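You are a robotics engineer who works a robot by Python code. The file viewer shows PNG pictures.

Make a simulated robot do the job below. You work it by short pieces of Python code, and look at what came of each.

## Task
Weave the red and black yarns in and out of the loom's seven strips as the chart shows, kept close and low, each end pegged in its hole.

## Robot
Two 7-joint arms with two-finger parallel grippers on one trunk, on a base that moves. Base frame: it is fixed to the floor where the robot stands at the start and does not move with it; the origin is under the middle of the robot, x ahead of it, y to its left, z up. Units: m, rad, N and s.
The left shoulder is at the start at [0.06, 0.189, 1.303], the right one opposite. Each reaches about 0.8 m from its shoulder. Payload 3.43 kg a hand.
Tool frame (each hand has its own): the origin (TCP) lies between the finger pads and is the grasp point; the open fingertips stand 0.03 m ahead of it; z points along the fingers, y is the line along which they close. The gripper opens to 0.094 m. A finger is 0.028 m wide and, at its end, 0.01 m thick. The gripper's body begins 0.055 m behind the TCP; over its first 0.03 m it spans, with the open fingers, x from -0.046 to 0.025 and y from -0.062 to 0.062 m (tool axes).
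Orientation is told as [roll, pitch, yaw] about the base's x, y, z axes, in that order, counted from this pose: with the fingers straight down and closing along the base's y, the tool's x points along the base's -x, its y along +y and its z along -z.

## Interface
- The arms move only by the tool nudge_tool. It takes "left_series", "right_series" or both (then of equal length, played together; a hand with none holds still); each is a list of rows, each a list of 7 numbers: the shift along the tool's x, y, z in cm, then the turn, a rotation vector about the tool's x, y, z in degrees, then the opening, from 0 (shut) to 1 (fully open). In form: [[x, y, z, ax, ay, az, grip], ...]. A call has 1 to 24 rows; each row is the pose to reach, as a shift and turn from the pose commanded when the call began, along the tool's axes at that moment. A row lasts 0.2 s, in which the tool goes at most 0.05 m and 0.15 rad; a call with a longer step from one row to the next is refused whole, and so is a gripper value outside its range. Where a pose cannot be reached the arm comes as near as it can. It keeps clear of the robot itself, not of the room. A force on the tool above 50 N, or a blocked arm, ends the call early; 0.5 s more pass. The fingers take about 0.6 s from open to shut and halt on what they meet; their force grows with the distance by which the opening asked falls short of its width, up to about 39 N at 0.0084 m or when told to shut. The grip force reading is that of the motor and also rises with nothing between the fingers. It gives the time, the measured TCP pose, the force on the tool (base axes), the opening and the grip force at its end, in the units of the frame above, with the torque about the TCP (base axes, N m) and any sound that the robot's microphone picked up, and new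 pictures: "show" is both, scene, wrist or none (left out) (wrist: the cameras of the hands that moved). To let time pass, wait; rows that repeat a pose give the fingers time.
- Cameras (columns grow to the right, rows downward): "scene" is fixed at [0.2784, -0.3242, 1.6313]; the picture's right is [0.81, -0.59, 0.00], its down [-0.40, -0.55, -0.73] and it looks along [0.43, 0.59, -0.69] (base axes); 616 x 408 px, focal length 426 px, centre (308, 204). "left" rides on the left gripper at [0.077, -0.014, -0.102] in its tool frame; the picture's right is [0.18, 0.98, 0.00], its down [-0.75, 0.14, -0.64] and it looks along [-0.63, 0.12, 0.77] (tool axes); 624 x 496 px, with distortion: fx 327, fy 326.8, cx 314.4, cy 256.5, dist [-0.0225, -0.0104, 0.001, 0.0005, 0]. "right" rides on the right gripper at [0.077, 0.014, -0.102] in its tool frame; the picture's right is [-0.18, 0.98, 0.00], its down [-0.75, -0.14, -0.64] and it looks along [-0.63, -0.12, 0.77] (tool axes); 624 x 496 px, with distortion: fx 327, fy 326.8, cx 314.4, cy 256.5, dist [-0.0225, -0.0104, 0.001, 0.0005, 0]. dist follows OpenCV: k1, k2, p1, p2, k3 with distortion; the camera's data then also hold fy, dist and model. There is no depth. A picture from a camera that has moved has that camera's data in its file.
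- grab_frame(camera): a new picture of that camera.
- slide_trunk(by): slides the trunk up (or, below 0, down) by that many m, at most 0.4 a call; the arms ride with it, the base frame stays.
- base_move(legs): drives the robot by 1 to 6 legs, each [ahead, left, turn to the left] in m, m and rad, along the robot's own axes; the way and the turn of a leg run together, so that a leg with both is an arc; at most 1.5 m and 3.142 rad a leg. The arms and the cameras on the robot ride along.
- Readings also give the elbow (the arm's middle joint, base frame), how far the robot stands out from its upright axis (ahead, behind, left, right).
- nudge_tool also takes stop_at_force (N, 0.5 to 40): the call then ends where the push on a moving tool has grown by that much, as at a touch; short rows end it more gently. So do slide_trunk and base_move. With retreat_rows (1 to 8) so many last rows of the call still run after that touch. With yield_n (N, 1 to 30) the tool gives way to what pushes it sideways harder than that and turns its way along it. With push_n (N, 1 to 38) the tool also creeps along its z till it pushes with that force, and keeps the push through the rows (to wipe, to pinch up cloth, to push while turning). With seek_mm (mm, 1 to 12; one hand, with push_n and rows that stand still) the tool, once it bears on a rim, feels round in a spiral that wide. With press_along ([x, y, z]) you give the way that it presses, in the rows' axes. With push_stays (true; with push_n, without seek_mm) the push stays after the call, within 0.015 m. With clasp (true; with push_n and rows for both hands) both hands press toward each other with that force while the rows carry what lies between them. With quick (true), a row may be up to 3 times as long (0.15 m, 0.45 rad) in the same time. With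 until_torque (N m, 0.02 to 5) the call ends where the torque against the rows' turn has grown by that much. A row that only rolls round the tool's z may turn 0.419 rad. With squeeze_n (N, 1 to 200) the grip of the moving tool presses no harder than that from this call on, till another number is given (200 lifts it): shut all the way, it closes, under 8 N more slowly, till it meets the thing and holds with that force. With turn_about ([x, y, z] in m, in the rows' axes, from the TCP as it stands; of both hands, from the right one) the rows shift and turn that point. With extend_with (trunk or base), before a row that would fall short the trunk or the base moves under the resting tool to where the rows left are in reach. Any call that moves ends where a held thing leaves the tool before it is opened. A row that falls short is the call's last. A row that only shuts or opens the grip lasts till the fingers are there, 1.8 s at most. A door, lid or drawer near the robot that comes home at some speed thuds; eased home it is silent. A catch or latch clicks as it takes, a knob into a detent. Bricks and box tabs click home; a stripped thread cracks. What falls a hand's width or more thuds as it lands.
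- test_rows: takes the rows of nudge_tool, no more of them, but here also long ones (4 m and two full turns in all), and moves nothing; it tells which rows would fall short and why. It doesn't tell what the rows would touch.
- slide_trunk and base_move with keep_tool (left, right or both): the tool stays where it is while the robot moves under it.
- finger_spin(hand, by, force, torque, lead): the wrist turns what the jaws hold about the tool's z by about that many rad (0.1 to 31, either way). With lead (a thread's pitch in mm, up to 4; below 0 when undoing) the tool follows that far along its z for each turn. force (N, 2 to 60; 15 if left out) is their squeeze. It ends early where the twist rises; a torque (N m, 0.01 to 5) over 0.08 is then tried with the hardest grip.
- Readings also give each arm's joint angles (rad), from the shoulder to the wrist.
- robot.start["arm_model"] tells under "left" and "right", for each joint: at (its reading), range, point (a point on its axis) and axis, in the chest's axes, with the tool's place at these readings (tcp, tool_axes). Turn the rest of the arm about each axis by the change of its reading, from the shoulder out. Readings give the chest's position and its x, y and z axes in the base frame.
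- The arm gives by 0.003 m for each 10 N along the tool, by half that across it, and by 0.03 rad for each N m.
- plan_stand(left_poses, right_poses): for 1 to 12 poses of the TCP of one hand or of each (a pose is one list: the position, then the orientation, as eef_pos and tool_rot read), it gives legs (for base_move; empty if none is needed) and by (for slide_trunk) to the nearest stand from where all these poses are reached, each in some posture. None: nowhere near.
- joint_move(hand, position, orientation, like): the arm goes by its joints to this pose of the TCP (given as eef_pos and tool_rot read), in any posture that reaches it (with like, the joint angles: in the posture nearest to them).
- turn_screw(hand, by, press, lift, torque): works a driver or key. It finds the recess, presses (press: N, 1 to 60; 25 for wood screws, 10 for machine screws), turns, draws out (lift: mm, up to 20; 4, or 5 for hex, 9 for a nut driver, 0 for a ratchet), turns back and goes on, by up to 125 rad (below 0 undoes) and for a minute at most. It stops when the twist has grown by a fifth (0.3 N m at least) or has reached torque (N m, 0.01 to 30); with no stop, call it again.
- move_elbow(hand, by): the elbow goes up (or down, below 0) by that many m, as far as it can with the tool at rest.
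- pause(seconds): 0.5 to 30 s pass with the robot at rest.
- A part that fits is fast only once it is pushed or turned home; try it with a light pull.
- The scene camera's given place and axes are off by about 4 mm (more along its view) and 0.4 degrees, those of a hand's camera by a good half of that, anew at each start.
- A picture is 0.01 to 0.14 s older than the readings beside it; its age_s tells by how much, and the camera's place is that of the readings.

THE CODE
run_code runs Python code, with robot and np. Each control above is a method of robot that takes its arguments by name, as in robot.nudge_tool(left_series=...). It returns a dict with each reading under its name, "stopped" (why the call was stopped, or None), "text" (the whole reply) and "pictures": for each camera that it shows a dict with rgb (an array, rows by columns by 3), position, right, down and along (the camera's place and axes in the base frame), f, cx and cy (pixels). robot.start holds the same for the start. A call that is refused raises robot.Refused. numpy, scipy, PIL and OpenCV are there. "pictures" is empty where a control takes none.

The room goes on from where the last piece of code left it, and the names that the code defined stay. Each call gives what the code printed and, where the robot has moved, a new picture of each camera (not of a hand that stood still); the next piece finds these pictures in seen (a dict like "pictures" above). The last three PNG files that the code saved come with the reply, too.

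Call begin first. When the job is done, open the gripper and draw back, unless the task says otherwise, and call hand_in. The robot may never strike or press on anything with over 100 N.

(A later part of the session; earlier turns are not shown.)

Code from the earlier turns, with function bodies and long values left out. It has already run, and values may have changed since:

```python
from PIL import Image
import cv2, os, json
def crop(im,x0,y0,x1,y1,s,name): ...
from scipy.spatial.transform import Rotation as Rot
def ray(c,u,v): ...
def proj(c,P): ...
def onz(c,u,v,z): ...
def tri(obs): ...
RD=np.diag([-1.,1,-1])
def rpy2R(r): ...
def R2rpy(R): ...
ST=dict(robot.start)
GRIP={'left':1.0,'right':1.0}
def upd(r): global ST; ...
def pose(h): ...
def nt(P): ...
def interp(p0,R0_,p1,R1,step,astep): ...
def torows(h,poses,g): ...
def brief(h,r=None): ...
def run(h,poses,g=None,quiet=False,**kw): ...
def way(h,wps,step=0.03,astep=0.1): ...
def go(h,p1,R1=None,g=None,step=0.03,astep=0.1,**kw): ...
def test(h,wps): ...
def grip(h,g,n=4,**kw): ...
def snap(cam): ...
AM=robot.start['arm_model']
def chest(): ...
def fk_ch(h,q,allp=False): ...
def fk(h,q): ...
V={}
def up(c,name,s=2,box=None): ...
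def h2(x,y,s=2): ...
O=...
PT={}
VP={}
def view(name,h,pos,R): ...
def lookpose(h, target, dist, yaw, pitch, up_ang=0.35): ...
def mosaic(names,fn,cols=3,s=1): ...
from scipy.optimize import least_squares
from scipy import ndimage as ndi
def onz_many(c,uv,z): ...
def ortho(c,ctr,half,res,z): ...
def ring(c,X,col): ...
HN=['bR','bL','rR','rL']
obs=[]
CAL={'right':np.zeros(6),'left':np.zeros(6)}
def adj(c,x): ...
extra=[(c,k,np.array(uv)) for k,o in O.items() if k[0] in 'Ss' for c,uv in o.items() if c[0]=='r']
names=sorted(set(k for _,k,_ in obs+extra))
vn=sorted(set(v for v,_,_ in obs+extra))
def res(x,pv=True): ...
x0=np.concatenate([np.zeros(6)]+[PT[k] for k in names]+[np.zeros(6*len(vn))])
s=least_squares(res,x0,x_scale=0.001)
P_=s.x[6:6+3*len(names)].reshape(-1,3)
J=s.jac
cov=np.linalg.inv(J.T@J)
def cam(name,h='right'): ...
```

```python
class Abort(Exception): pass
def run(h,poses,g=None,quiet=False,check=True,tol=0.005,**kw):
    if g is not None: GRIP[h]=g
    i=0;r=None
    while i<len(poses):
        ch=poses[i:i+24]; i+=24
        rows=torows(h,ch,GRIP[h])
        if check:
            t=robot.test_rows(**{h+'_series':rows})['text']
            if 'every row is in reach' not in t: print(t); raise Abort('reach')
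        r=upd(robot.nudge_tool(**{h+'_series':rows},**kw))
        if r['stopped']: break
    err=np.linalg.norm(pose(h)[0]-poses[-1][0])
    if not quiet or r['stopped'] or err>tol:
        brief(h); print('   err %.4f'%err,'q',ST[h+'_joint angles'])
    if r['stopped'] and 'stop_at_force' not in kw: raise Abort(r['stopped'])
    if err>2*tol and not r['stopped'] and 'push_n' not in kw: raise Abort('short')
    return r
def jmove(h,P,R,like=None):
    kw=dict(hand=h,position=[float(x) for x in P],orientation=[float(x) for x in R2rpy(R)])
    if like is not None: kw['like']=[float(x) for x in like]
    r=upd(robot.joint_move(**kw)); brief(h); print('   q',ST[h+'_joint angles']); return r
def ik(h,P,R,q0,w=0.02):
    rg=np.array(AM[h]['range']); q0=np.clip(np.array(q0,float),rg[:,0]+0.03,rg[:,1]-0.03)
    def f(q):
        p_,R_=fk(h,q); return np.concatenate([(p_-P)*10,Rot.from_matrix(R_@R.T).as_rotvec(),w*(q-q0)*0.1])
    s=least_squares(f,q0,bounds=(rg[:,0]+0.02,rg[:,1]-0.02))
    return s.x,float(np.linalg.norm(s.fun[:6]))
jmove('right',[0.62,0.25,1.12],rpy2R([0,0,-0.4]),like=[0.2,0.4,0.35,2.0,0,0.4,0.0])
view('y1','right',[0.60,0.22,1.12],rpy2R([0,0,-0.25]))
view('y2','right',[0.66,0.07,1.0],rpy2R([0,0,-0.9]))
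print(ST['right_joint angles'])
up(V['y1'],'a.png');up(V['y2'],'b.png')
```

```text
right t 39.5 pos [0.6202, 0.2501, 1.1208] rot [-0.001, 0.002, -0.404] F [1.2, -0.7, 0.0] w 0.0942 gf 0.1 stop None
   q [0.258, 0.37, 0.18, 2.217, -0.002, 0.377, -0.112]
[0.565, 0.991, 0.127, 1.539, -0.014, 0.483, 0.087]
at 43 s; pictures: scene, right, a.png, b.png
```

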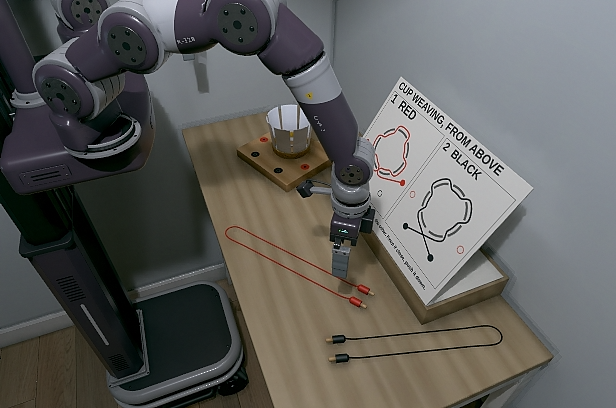

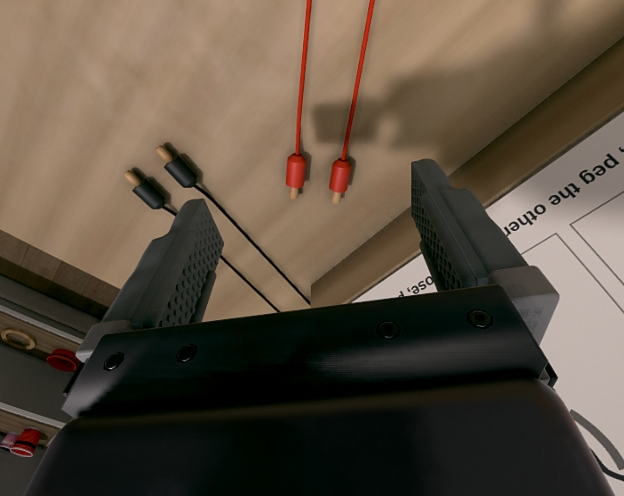

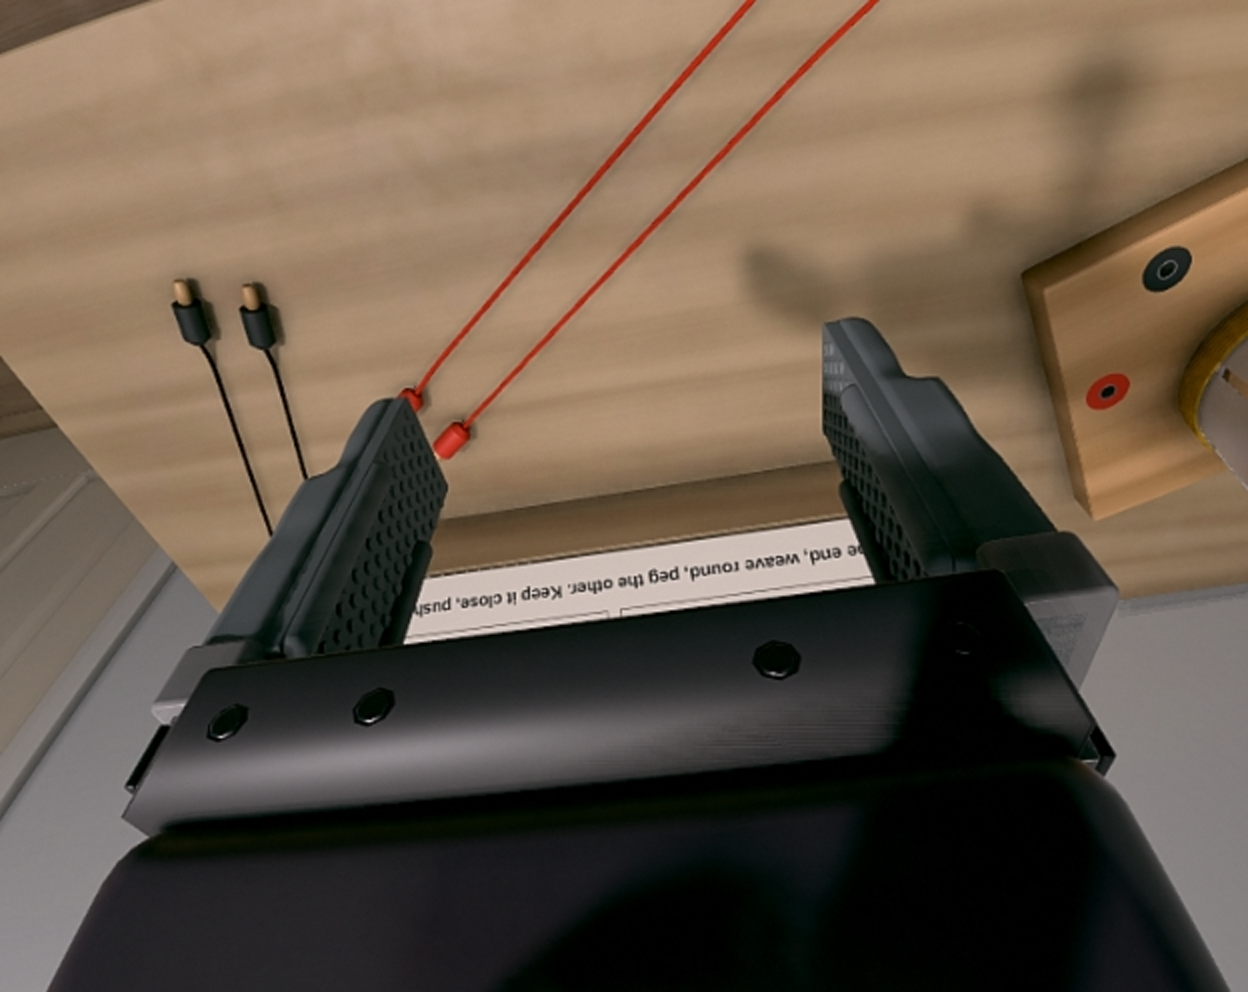

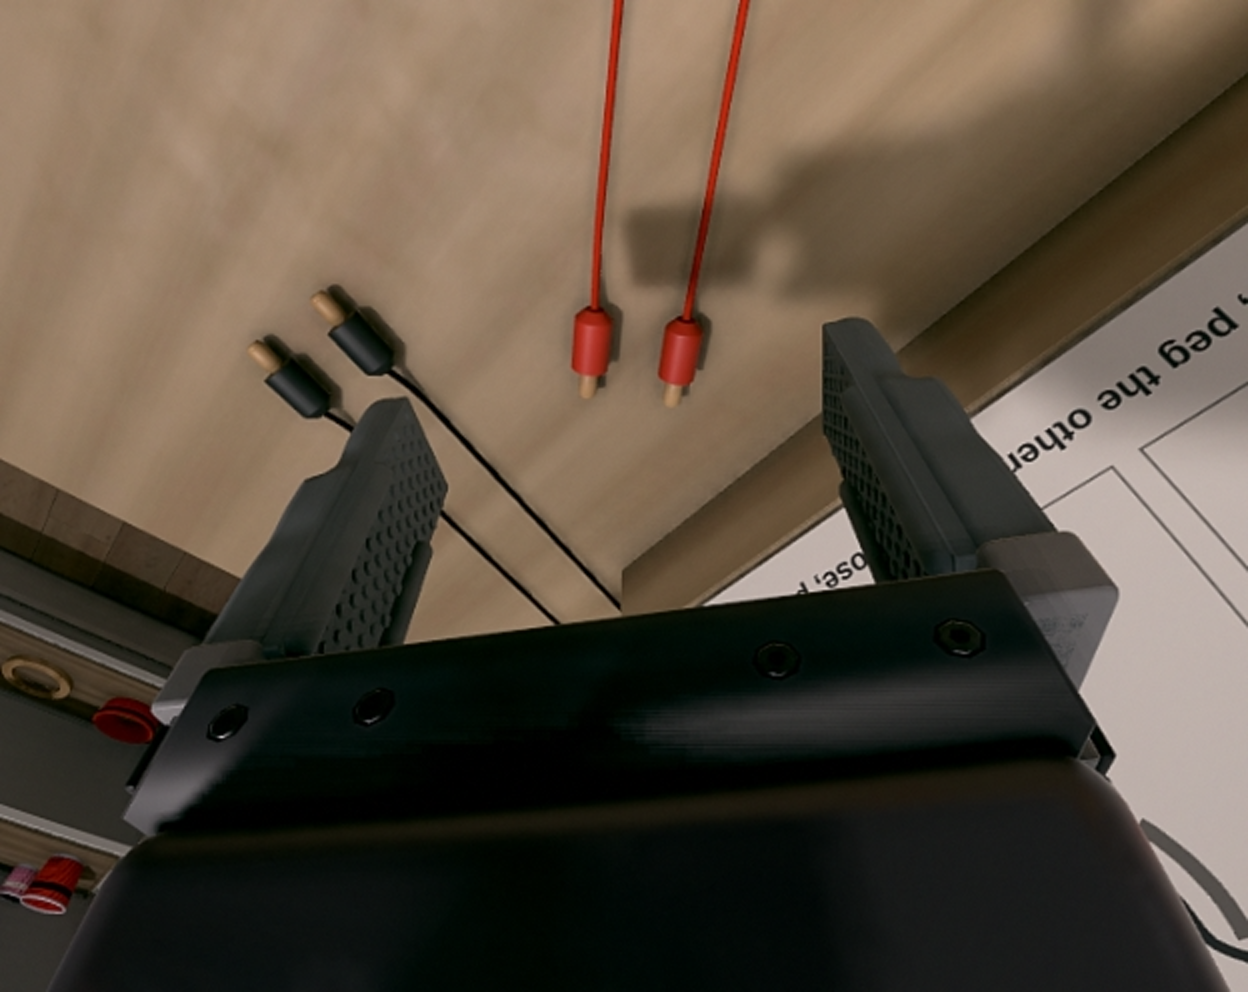

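```python
def ortho_img(c,ctr,half,res,z,fn=None,grid=0.01):
    im,P=ortho(c,ctr,half,res,z); im=im.copy(); n=im.shape[0]
    def px(x,y): return (int(round((ctr[1]-y)/res+(n-1)/2)),int(round((ctr[0]-x)/res+(n-1)/2)))
    if grid:
        for x in np.arange(np.ceil((ctr[0]-half)/grid),np.floor((ctr[0]+half)/grid)+1)*grid:
            for y in np.arange(np.ceil((ctr[1]-half)/grid),np.floor((ctr[1]+half)/grid)+1)*grid:
                cv2.circle(im,px(x,y),1,(0,255,255),-1)
            cv2.putText(im,'%.2f'%x,(2,px(x,0)[1]+4),0,0.4,(255,255,0),1)
        for y in np.arange(np.ceil((ctr[1]-half)/grid),np.floor((ctr[1]+half)/grid)+1)*grid:
            cv2.putText(im,'%.2f'%y,(px(0,y)[0]-14,12),0,0.4,(255,255,0),1)
    if fn: Image.fromarray(im).save(fn)
    return im
ortho_img(cam('y2'),[0.645,0.0],0.1,0.0002,0.859,'a.png')
go('right',[0.56,0.10,0.92],rpy2R([0,0,-0.9]),g=0.0)
V['closed']=snap('right')
r=go('right',[0.56,0.10,0.872],step=0.003,stop_at_force=3)
print(r['text'][:600])
go('right',pose('right')[0]+[0,0,0.03])
up(V['closed'],'b.png')
```

```text
right t 44.9 pos [0.556, 0.1025, 0.9156] rot [0.003, 0.006, -0.896] F [-0.1, 0.0, -0.3] w 0.0 gf 30.0 stop None
   err 0.0065 q [0.726, 1.021, 0.321, 1.709, 0.017, 0.094, -0.105]
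right t 48.4 pos [0.5633, 0.1001, 0.8735] rot [0.004, 0.002, -0.896] F [1.3, 0.4, 0.3] w 0.0 gf 30.3 stop None
   err 0.0036 q [0.716, 1.154, 0.326, 1.588, 0.052, 0.073, -0.129]
time: 48.4
left_eef_pos: [0.6696, 0.7592, 1.1689]
left_tool_rot: [0.0, 0.002, -0.257]
left_force: [0.6, 0.4, -0.5]
left_ft_torque: [-0.03, 0.04, 0.0]
left_grip_width: 0.0939
left_gripper_force: 0.1
left_joint angles: [0.237, -0.089, 0.386, 2.396, 0.0, 0.449, -0.237]
left_elbow: [0.5189, 0.7647, 1.6036]
right_eef_pos: [0.5633, 0.1001, 0.8735]
right_tool_rot: [0.004, 0.002, -0.896]
right_force: [1.3, 0.4, 0.3]
right_ft_torque: [-0.01, -0.01, -0.01]
right_grip_width: 0.0
right_gripper_force: 30.3
right_joint angles: [0.716, 1.154, 0.326, 1.588, 0.052, 0.073, -0.129]
right_elbow: [0.5304, 0.1429, 
right t 49.0 pos [0.5617, 0.101, 0.9037] rot [0.005, -0.002, -0.896] F [0.2, -0.1, 0.6] w 0.0 gf 30.0 stop None
   err 0.0018 q [0.717, 1.056, 0.33, 1.663, 0.047, 0.087, -0.126]
at 49 s; pictures: scene, right, a.png, b.png
```

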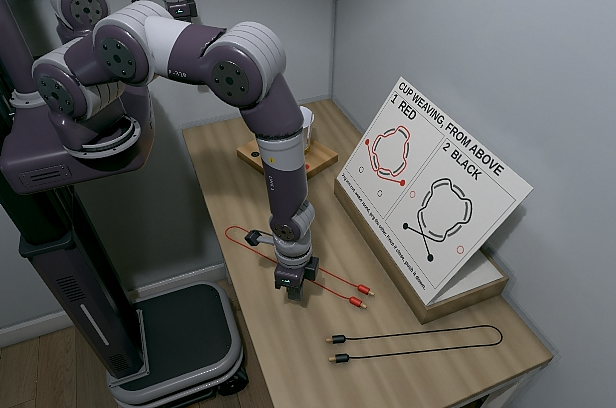

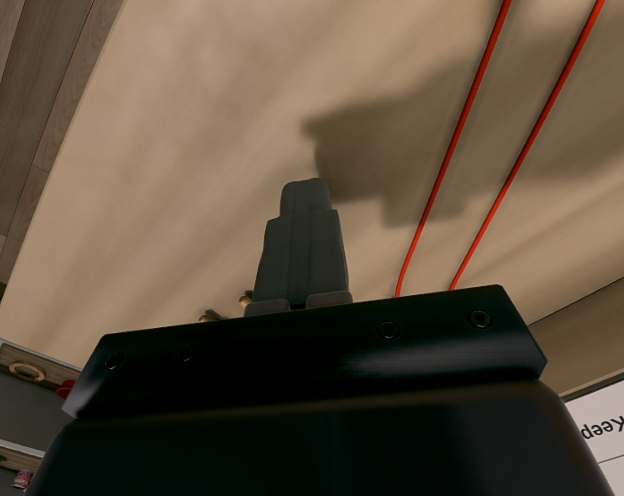

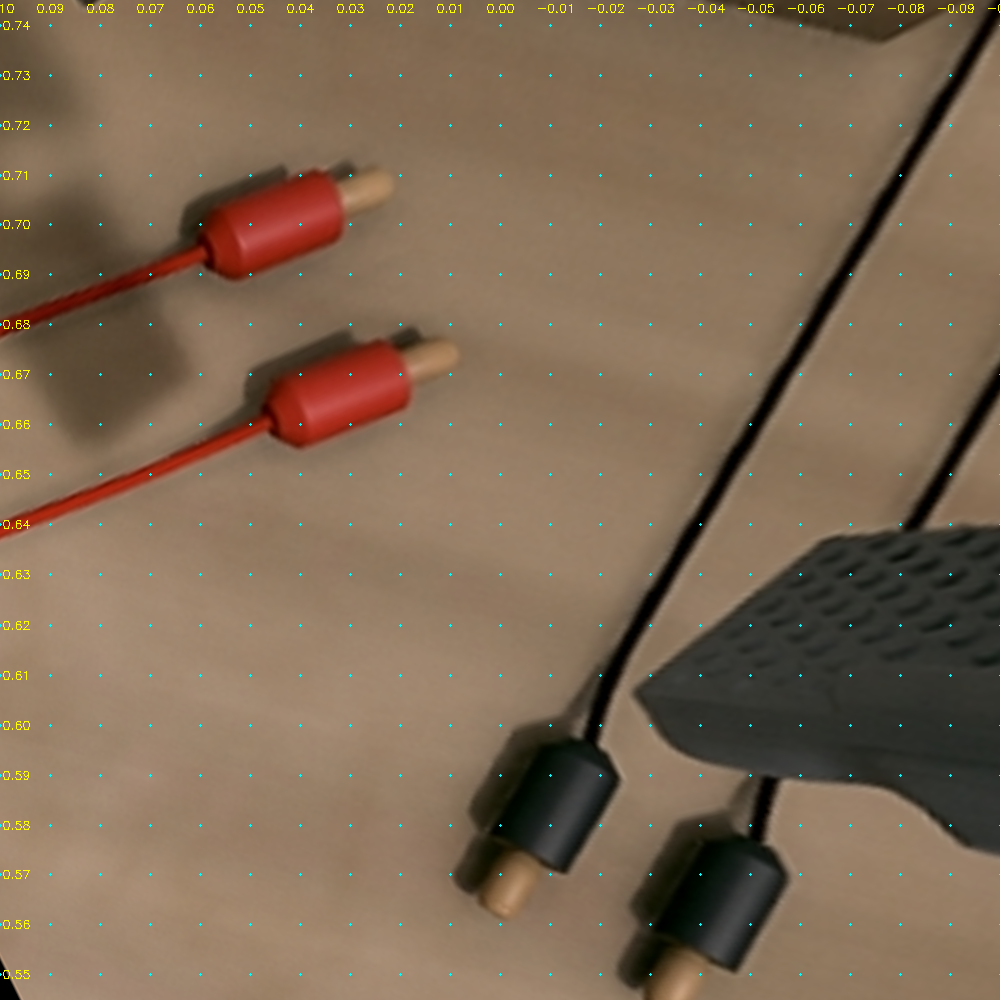

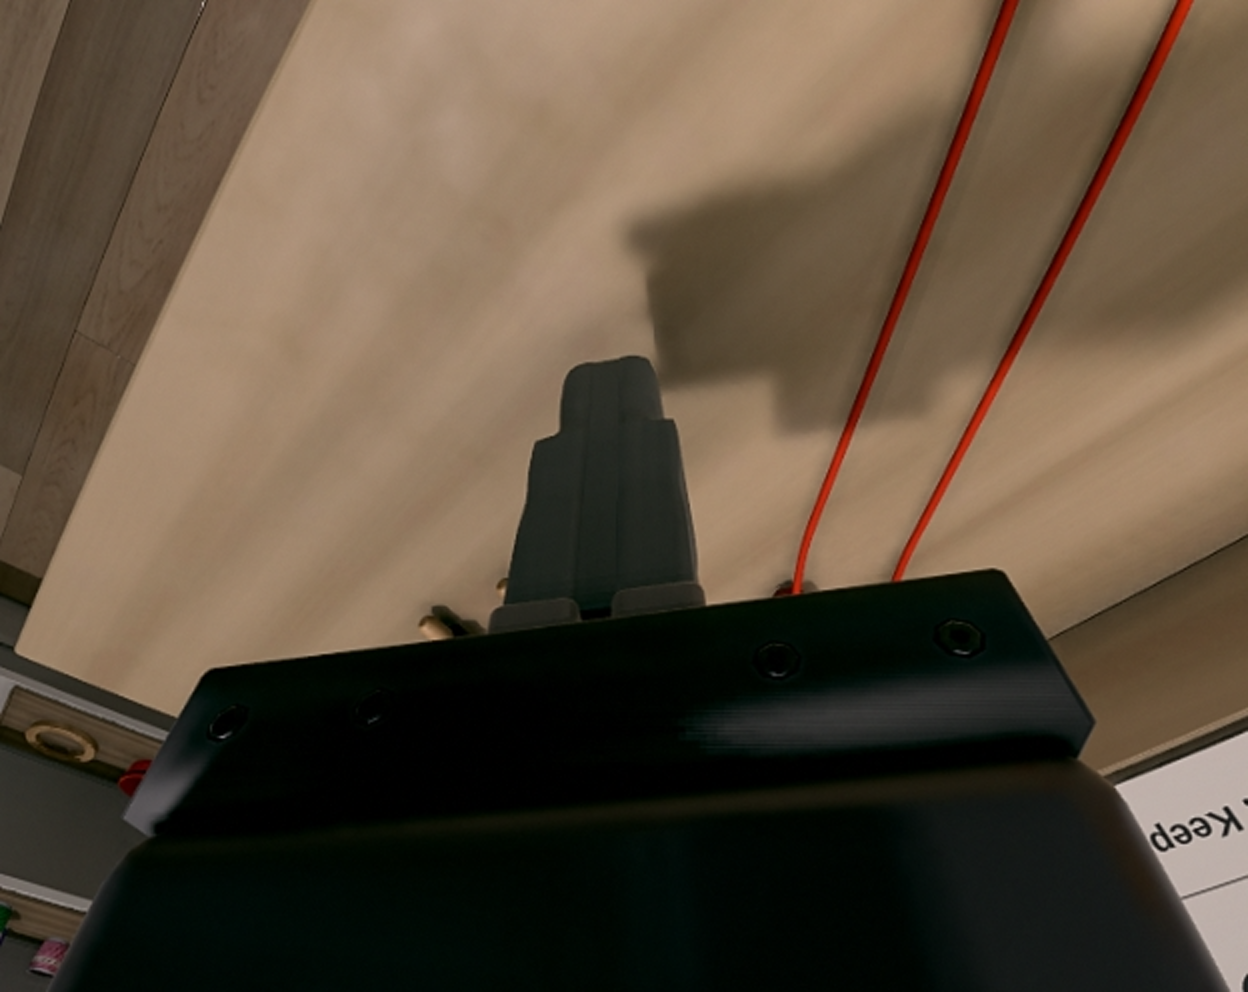

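```python
go('right',[0.56,0.10,0.878],step=0.01)
r=go('right',[0.56,0.10,0.85],step=0.0015,stop_at_force=3)
r=upd(robot.pause(seconds=0.6)); brief('right')
V['touch']=snap('right')
go('right',pose('right')[0]+[0,0,0.03])
up(V['touch'],'b.png')
print(tri([(cam('y2'),*h2(684,317)),(cam('y1'),*h2(466,424))]))
print(tri([(cam('y2'),*h2(320,293)),(cam('y1'),*h2(251,284))]))
```

```text
right t 50.1 pos [0.5585, 0.0981, 0.8778] rot [0.004, 0.0, -0.898] F [0.8, 0.0, -0.4] w 0.0 gf 29.9 stop None
   err 0.0024 q [0.726, 1.14, 0.333, 1.592, 0.051, 0.077, -0.138]
right t 52.2 pos [0.5613, 0.0982, 0.87] rot [0.004, 0.0, -0.898] F [-1.5, -0.7, 1.2] w 0.0 gf 30.4 stop stopped in row 8 (right hand): the force on the tool changed by as much as was asked; the commanded pose now lies on the row's line, as far along as the tool got
   err 0.0201 q [0.721, 1.162, 0.333, 1.571, 0.049, 0.073, -0.133]
right t 52.8 pos [0.5615, 0.0982, 0.87] rot [0.004, 0.0, -0.898] F [-0.3, -0.4, 0.8] w 0.0 gf 29.8 stop None
right t 53.5 pos [0.561, 0.1003, 0.9002] rot [0.004, -0.003, -0.896] F [-0.4, 0.4, -0.1] w 0.0 gf 29.9 stop None
   err 0.0022 q [0.721, 1.066, 0.34, 1.646, 0.047, 0.086, -0.129]
(array([0.7006, 0.0522, 0.836 ]), [0.0009, 0.0009])
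(array([ 0.5606, -0.0053,  0.8431]), [0.0009, 0.0009])
at 53 s; pictures: scene, right, b.png
```

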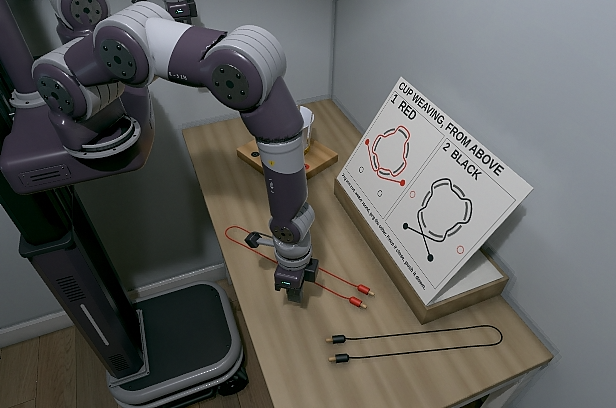

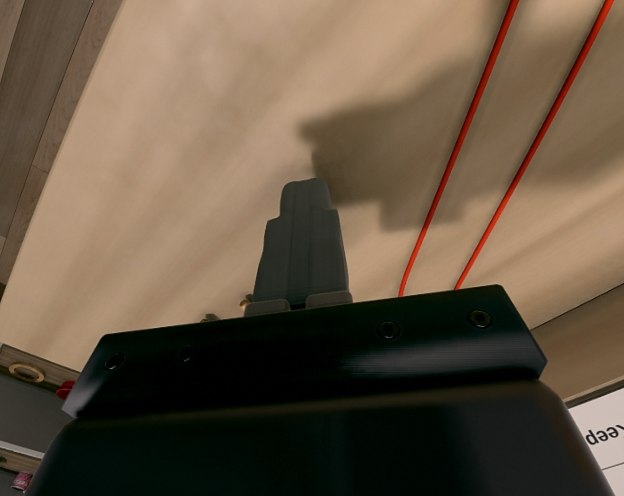

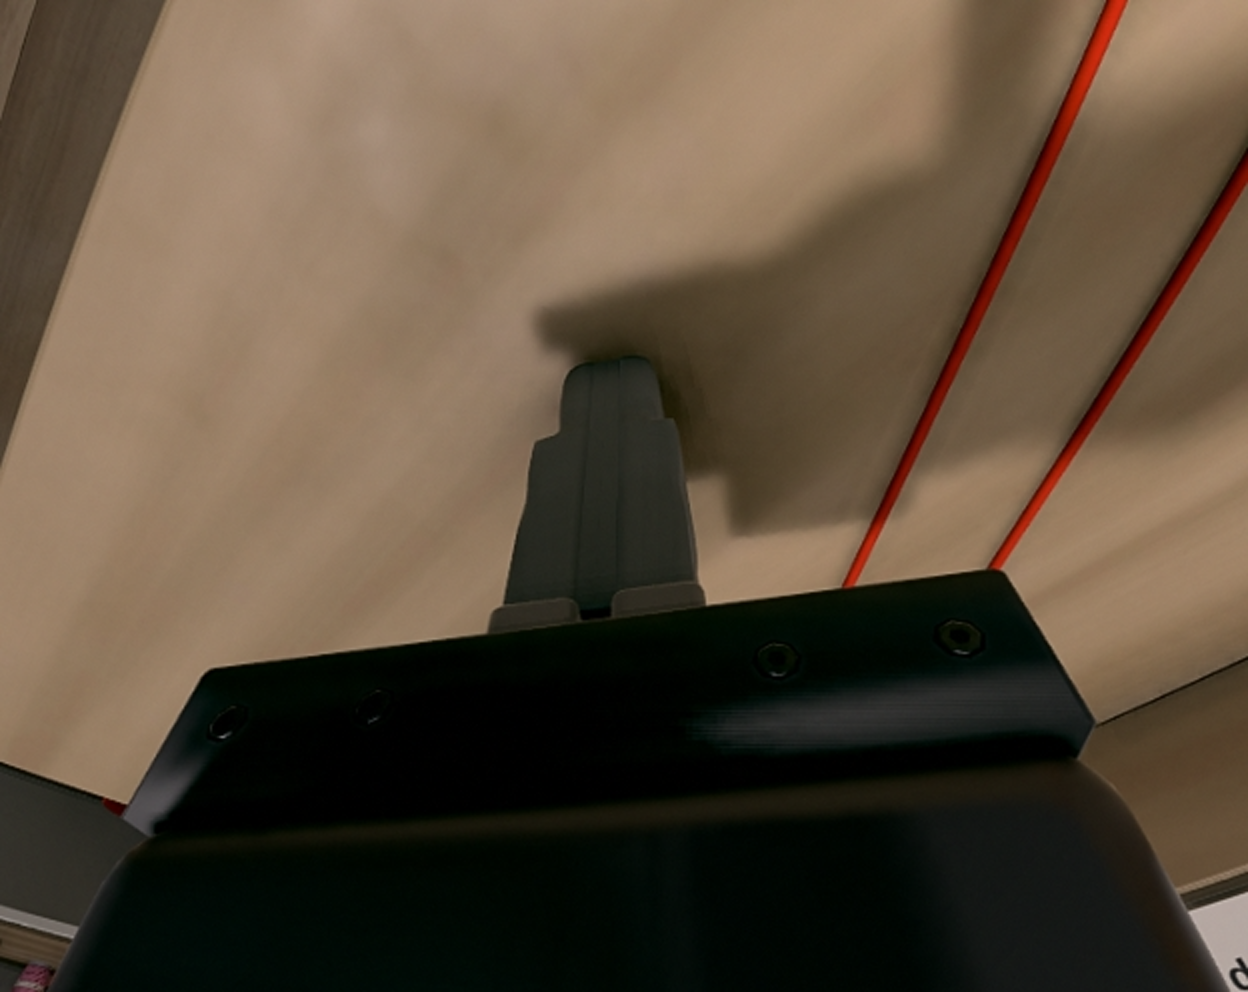

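```python
ZT=0.840
ortho_img(cam('y2'),[0.69,0.03],0.05,0.0001,0.848,'a.png')
# yarn length
c=cam('y2'); A=onz(c,*h2(596,308),0.848); B=onz(c,*h2(685,317),0.848); print('exits',A,B)
c0=V['s0']
pts=[(349,299),(300,274),(240,244),(229,236),(225.5,231),(228,227.5),(233,226),(240,228),(300,258),(358,286)]
Q=onz_many(c0,pts,0.842); print(Q,np.linalg.norm(np.diff(Q,axis=0),axis=1).sum())
pts=[(349,358),(420,351),(488,345),(498,342),(502,336),(498,329),(490,325.5),(480,326),(420,332),(346,338.5)]
Q=onz_many(c0,pts,0.842); print(Q,np.linalg.norm(np.diff(Q,axis=0),axis=1).sum())
def tilt(az,t):  # fingers point toward azimuth az, t from vertical; camera on the near/low side
    return Rot.from_euler('z',az).as_matrix()@Rot.from_euler('y',-t).as_matrix()@RD
def tiltup(az,t): # fingers toward az, camera on the upper side
    return tilt(az,t)@Rot.from_euler('z',np.pi).as_matrix()
print(tilt(0,0.7)); print(tiltup(0,0.87))
for q0 in ([0.3,0.8,0.3,2,0.8,-0.8,2.4],[0.3,0.8,0.3,2,-0.8,-0.8,-2.4],[0.3,0.8,0.3,2,0.8,-0.8,-2.4],[0.3,0.8,0.3,2,-0.8,-0.8,2.4],[0.3,0.8,0.3,2,2.3,0.8,0],[0.3,0.8,0.3,2,-2.3,0.8,0]):
    print(ik('right',np.array([0.70,0.05,0.87]),tiltup(-1.2,0.87),q0))
print(ik('right',np.array([0.80,0.627,0.905]),tilt(0.1,0.7),[-0.7,0.8,0.3,2,0,-0.4,0]))
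print(ik('right',np.array([0.82,0.444,0.905]),tilt(0.3,0.7),[-0.7,0.8,0.3,2,0,-0.4,0]))
```

```text
exits [0.6629 0.0422 0.848 ] [0.6969 0.0558 0.848 ]
[[0.666  0.0551 0.842 ]
 [0.6187 0.1736 0.842 ]
 [0.5525 0.3353 0.842 ]
 [0.5434 0.3748 0.842 ]
 [0.5444 0.3952 0.842 ]
 [0.5554 0.4023 0.842 ]
 [0.5683 0.3995 0.842 ]
 [0.5793 0.3827 0.842 ]
 [0.6461 0.2122 0.842 ]
 [0.7046 0.0695 0.842 ]] 0.7470127331518264
[[ 0.5782 -0.0491  0.842 ]
 [ 0.7012 -0.1207  0.842 ]
 [ 0.8206 -0.192   0.842 ]
 [ 0.8423 -0.1998  0.842 ]
 [ 0.8602 -0.1964  0.842 ]
 [ 0.8671 -0.1819  0.842 ]
 [ 0.8606 -0.1671  0.842 ]
 [ 0.8428 -0.1556  0.842 ]
 [ 0.7321 -0.0918  0.842 ]
 [ 0.6002 -0.0136  0.842 ]] 0.6571505378059735
[[-0.7648  0.      0.6442]
 [ 0.      1.      0.    ]
 [-0.6442  0.     -0.7648]]
[[ 0.6448  0.      0.7643]
 [ 0.     -1.      0.    ]
 [ 0.7643  0.     -0.6448]]
(array([ 0.3594,  1.1384,  0.9475,  0.8661,  0.6943, -0.7177,  2.982 ]), 3.756514768344335e-05)
(array([ 0.3924,  1.6655, -0.2148,  1.7419,  0.443 , -0.9261, -2.982 ]), 0.10329825775107328)
(array([ 0.3924,  1.6656, -0.2149,  1.7419,  0.443 , -0.9261, -2.982 ]), 0.10329825669161943)
(array([ 0.3594,  1.1383,  0.9475,  0.8661,  0.6943, -0.7177,  2.982 ]), 3.5268996313135625e-05)
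(array([0.5719, 0.9701, 1.5919, 0.0549, 2.8423, 0.2086, 0.5495]), 0.3623872114077464)
(array([ 0.3592,  1.4338,  0.2522,  1.4382, -2.5502,  0.856 , -0.014 ]), 2.6265365851110865e-06)
(array([-0.8634,  1.2864,  0.2004,  1.5433,  0.5811, -0.6037, -0.0958]), 8.131090486611533e-06)
(array([-0.2767,  1.2074,  0.3132,  1.6472, -0.2731, -0.7243, -0.0115]), 4.386023281447358e-06)
at 53 s; pictures: a.png
```

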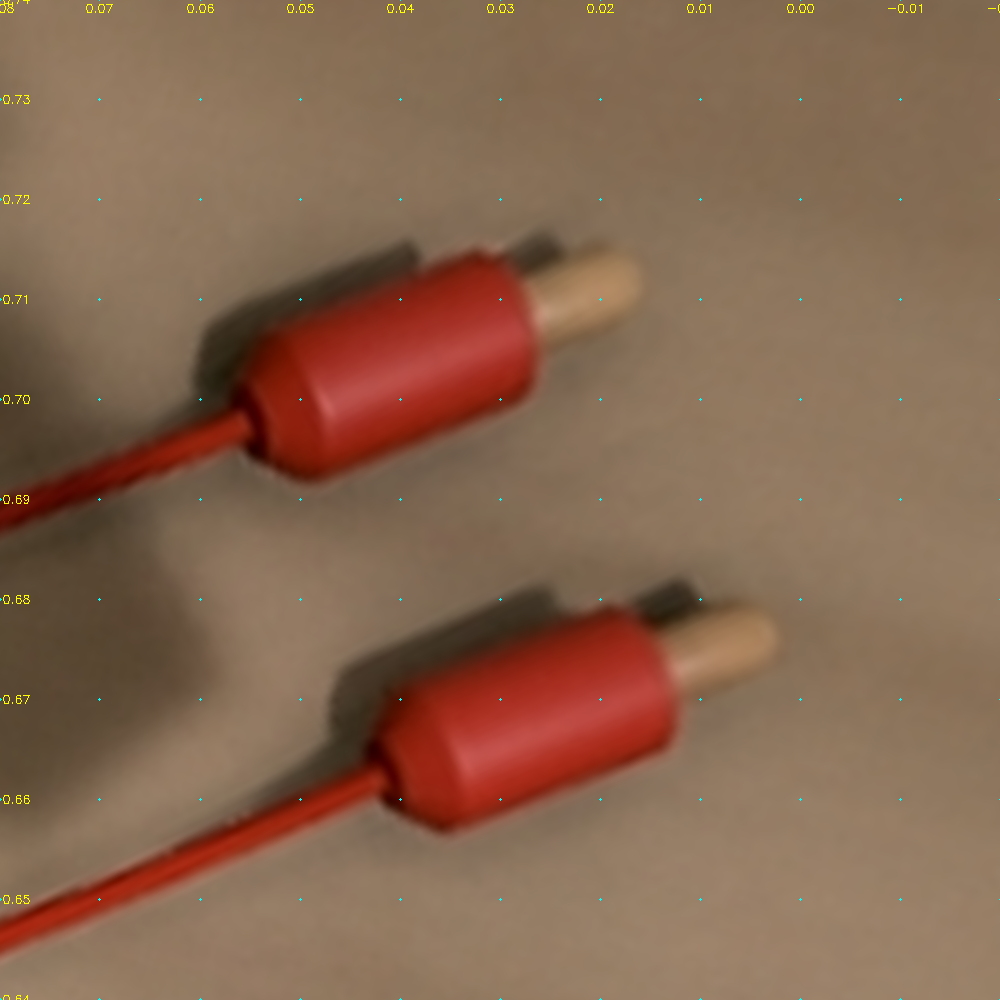

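```python
def ik_family(h,P,R,dz=0.0,q0=None,sums=np.arange(1.2,3.5,0.15)):
    rg=np.array(AM[h]['range']); out=[]
    for sm in sums:
        def f(q):
            p_,R_=fk(h,q); return np.concatenate([(p_+[0,0,dz]-P)*10,Rot.from_matrix(R_@R.T).as_rotvec(),[q[1]+q[2]+q[3]-sm]])
        s=least_squares(f,q0)
        if s.cost<1e-8:
            m=np.minimum(s.x-rg[:,0],rg[:,1]-s.x); out.append((s.x,m.min()))
    return out
for dz in (0,-0.1,-0.2):
    print(dz)
    for q,m in ik_family('right',np.array([0.70,0.05,0.87]),tiltup(-1.2,0.9),dz,[0.36,1.1,0.7,1.2,0.7,-0.7,2.9],np.arange(2.5,3.3,0.1)): print(q,round(m,2))
print(ST['chest position'],ST['trunk travel left (down, up)'])
```

```text
0
[ 0.3531  1.2336  1.6466 -0.3802  1.2387 -0.4785  2.3337] -0.42
[ 0.3532  1.1346  1.5814 -0.116   1.0704 -0.5191  2.5251] -0.15
[ 0.3532  1.079   1.4686  0.1523  0.9317 -0.5732  2.6873] 0.12
[ 0.3532  1.0693  1.3103  0.4204  0.8204 -0.6373  2.8224] 0.18
[ 0.3532  1.1059  1.1042  0.6899  0.7324 -0.7087  2.9348] 0.07
[ 0.3533  1.1927  0.8371  0.9702  0.663  -0.7854  3.0294] -0.03
[ 0.3533  1.3533  0.4557  1.2911  0.6082 -0.866   3.1101] -0.11
-0.1
[ 0.3529  0.5543  1.9007  0.045   1.239  -0.4787  2.3336] -0.24
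[ 0.3529  0.524   1.7517  0.3243  1.0708 -0.5192  2.5249] -0.09
[ 0.3529  0.5441  1.5706  0.5853  0.932  -0.5733  2.6872] 0.09
[ 0.353   0.6062  1.3584  0.8354  0.8208 -0.6374  2.8223] 0.18
[ 0.353   0.7063  1.1094  1.0843  0.7327 -0.7088  2.9347] 0.07
[ 0.353   0.8491  0.8044  1.3465  0.6633 -0.7855  3.0293] -0.03
[ 0.353   1.0688  0.3685  1.6626  0.6084 -0.866   3.1101] -0.11
-0.2
[ 0.3526  0.0625  1.7264  0.7111  1.2393 -0.4788  2.3335] -0.07
[ 0.3526  0.145   1.5163  0.9387  1.0711 -0.5193  2.5248] 0.14
[ 0.3527  0.2567  1.2817  1.1616  0.9323 -0.5734  2.6871] 0.31
[ 0.3527  0.3979  1.012   1.3901  0.8211 -0.6374  2.8222] 0.18
[ 0.3527  0.5795  0.6787  1.6418  0.7331 -0.7088  2.9347] 0.07
[ 0.3527  0.8741  0.1341  1.9918  0.6636 -0.7855  3.0293] -0.03
[0.3493, 0.5968, 1.3027] [-0.875, 0.115]
at 53 s; pictures: none, as the robot has not moved
```

```python
go('right',[0.60,0.16,1.10],g=0.30)
r=upd(robot.slide_trunk(by=-0.10)); brief('right'); brief('left')
AL=np.radians(52)
azB=-1.207; aB=np.array([np.cos(azB),np.sin(azB),0])
exB=np.array([0.6972,0.056,0.848])
Rp=tiltup(azB,AL)
HT=0.03*np.cos(AL)+0.014*np.sin(AL)+0.001
Pg=exB-aB*0.003; Pg[2]=ZT+HT
print(Pg,HT)
Ppre=Pg+[0,0,0.09]-aB*0.04
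fam=ik_family('right',Ppre,Rp,0,[0.36,0.6,1.3,0.9,0.8,-0.6,2.8],[2.7]); print(fam)
jmove('right',Ppre,Rp,like=fam[0][0])
```

```text
right t 55.5 pos [0.6015, 0.1595, 1.1015] rot [0.002, -0.003, -0.896] F [0.5, -0.4, 0.5] w 0.0279 gf 0.0 stop None
   err 0.0022 q [0.522, 0.471, 0.243, 2.023, 0.005, 0.4, 0.112]
right t 57.3 pos [0.6022, 0.1586, 1.0016] rot [0.004, -0.003, -0.896] F [0.3, -0.8, 0.6] w 0.0279 gf 0.0 stop None
left t 57.3 pos [0.6688, 0.7592, 1.0698] rot [0.0, 0.002, -0.257] F [0.3, -0.4, 0.4] w 0.0939 gf 0.0 stop None
[0.6961 0.0588 0.8705] 0.030501994810263854
[(array([ 0.2549,  0.0314,  1.6109,  1.0577,  1.057 , -0.6177,  2.6486]), np.float64(0.047152454068014604))]
right t 60.1 pos [0.682, 0.0969, 0.9617] rot [0.002, 0.906, 1.936] F [-0.1, 0.6, -0.4] w 0.0279 gf 0.1 stop None
   q [0.262, 0.073, 1.44, 1.243, 0.979, -0.642, 2.735]
at 60 s; pictures: scene, right, left
```

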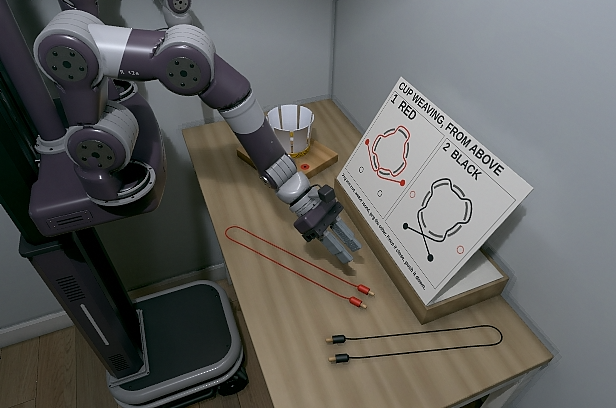

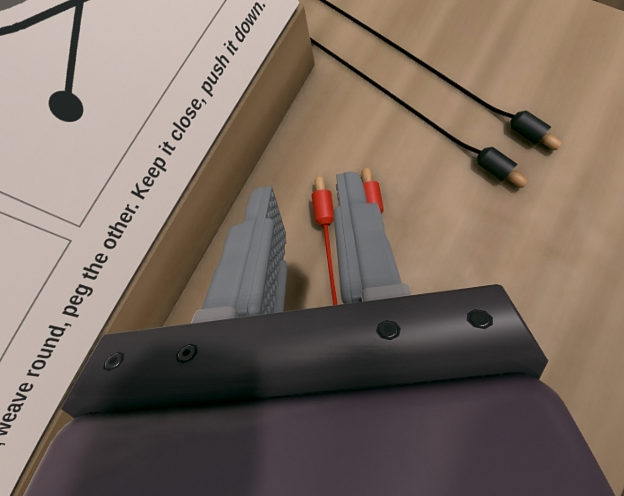

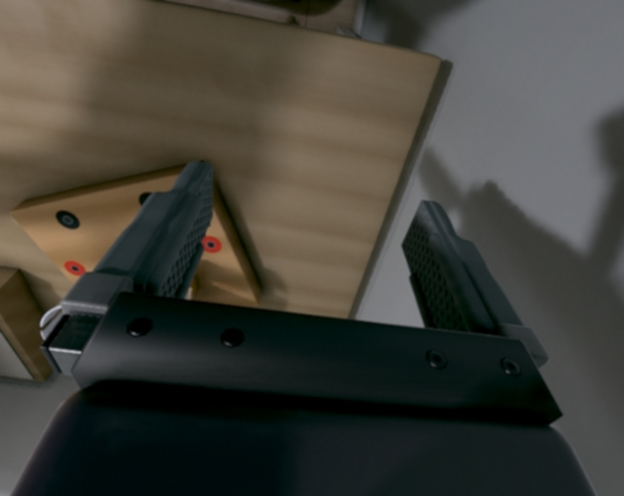

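```python
def toolcam(h,c=None):
    # camera in the tool frame (calibrated)
    s=1 if h=='right' else -1
    al=np.array([-0.6307,-0.1187*s,0.7669]); rt=np.array([-0.1849*s,0.9828,0.0]); al/=np.linalg.norm(al); rt-=al*(rt@al); rt/=np.linalg.norm(rt)
    dn=np.cross(al,rt)
    d=dict(position=np.array([0.077,0.0144*s,-0.102]),right=rt,down=dn,along=al,f=327.,fy=326.8,cx=314.4,cy=256.5,dist=np.array([-0.0225,-0.0104,0.001,0.0005,0.]))
    if c is not None: d['rgb']=c['rgb']
    return adj(d,CAL[h])
V['p0']=seen['right']
go('right',Pg+[0,0,0.022],Rp,step=0.015)
V['p1']=snap('right'); VP['p1']=pose('right')
ortho_img(cam('p1'),[0.70,0.04],0.05,0.0001,0.848,'a.png')
c=toolcam('right',V['p1']); im=cv2.resize(np.asarray(c['rgb']),None,fx=3,fy=3,interpolation=cv2.INTER_CUBIC)
for y in (-0.014,0.014):
  for x,z in [(0.014,0.03),(-0.014,0.03),(0.014,0.0),(-0.014,0.0)]:
    u,v=(proj(c,[x,y,z])[0]+0.5)*3-0.5; cv2.circle(im,(int(u),int(v)),3,(0,255,0),-1)
Image.fromarray(im[300:1050,500:1400]).save('b.png')
```

```text
right t 61.8 pos [0.6956, 0.058, 0.8913] rot [0.004, 0.905, 1.941] F [0.1, -0.7, -0.4] w 0.0279 gf 0.1 stop None
   err 0.0015 q [0.34, 0.431, 1.422, 0.929, 0.859, -0.635, 2.793]
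at 62 s; pictures: scene, right, a.png, b.png
```

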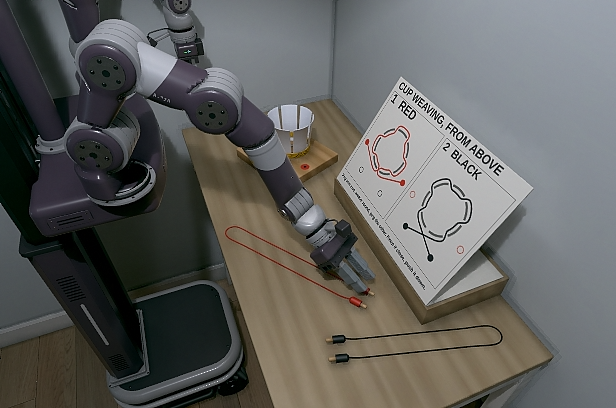

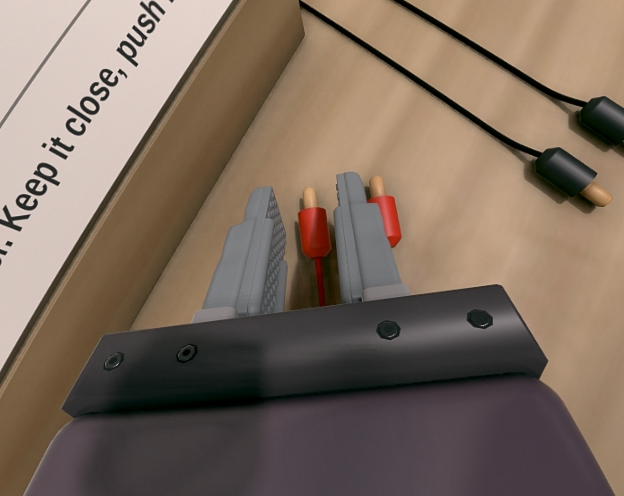

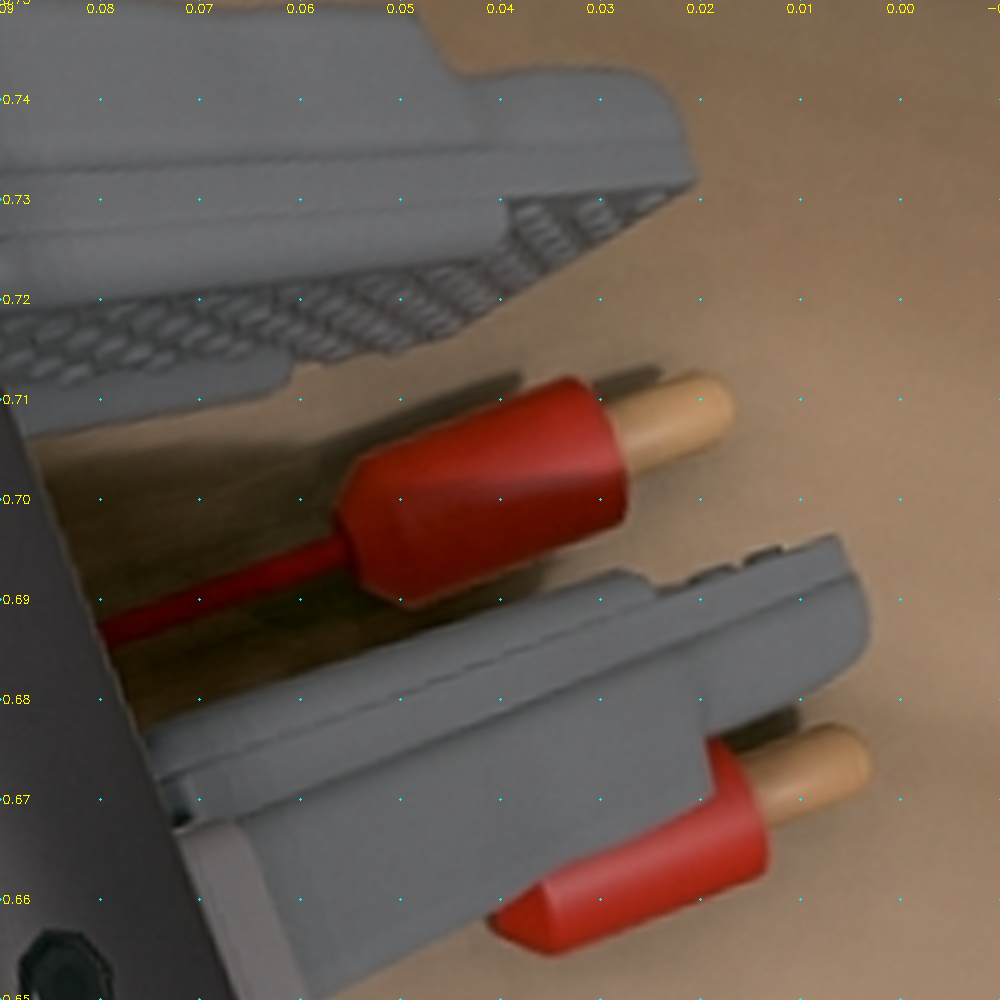

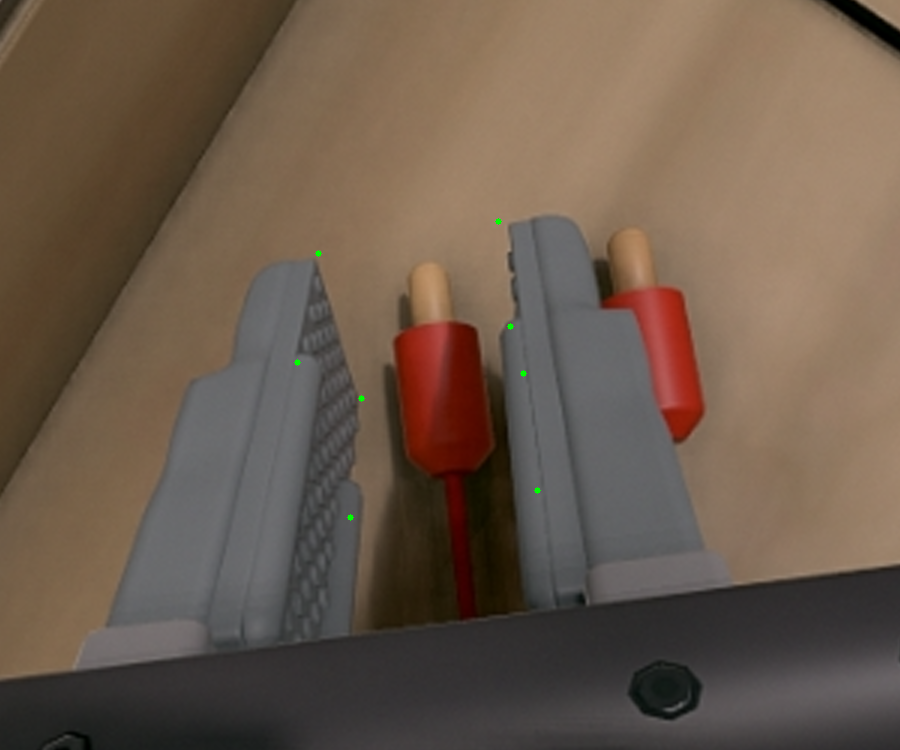

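```python
exB=np.array([0.6952,0.0555,0.848])
Pg=exB-aB*0.002; Pg[2]=ZT+HT
r=go('right',Pg,Rp,step=0.003,stop_at_force=4)
V['p2']=snap('right')
grip('right',0.0,n=5)
go('right',pose('right')[0]+[0,0,0.04],step=0.01)
V['p3']=snap('right')
up(V['p2'],'a.png',4,(200,130,430,330));up(V['p3'],'b.png',4,(200,130,430,330))
```

```text
right t 63.5 pos [0.696, 0.0563, 0.8706] rot [0.001, 0.91, 1.935] F [-0.4, -0.2, 0.3] w 0.0279 gf 0.2 stop None
   err 0.0019 q [0.34, 0.522, 1.414, 0.86, 0.843, -0.649, 2.817]
right t 64.9 pos [0.6962, 0.0564, 0.8705] rot [-0.002, 0.913, 1.929] F [-1.1, -0.9, 0.1] w 0.0141 gf 39.3 stop None
right t 66.1 pos [0.6965, 0.058, 0.91] rot [-0.004, 0.913, 1.927] F [-0.2, 0.3, 0.3] w 0.0139 gf 39.1 stop None
   err 0.0017 q [0.34, 0.358, 1.422, 0.977, 0.88, -0.625, 2.772]
at 66 s; pictures: scene, right, a.png, b.png
```

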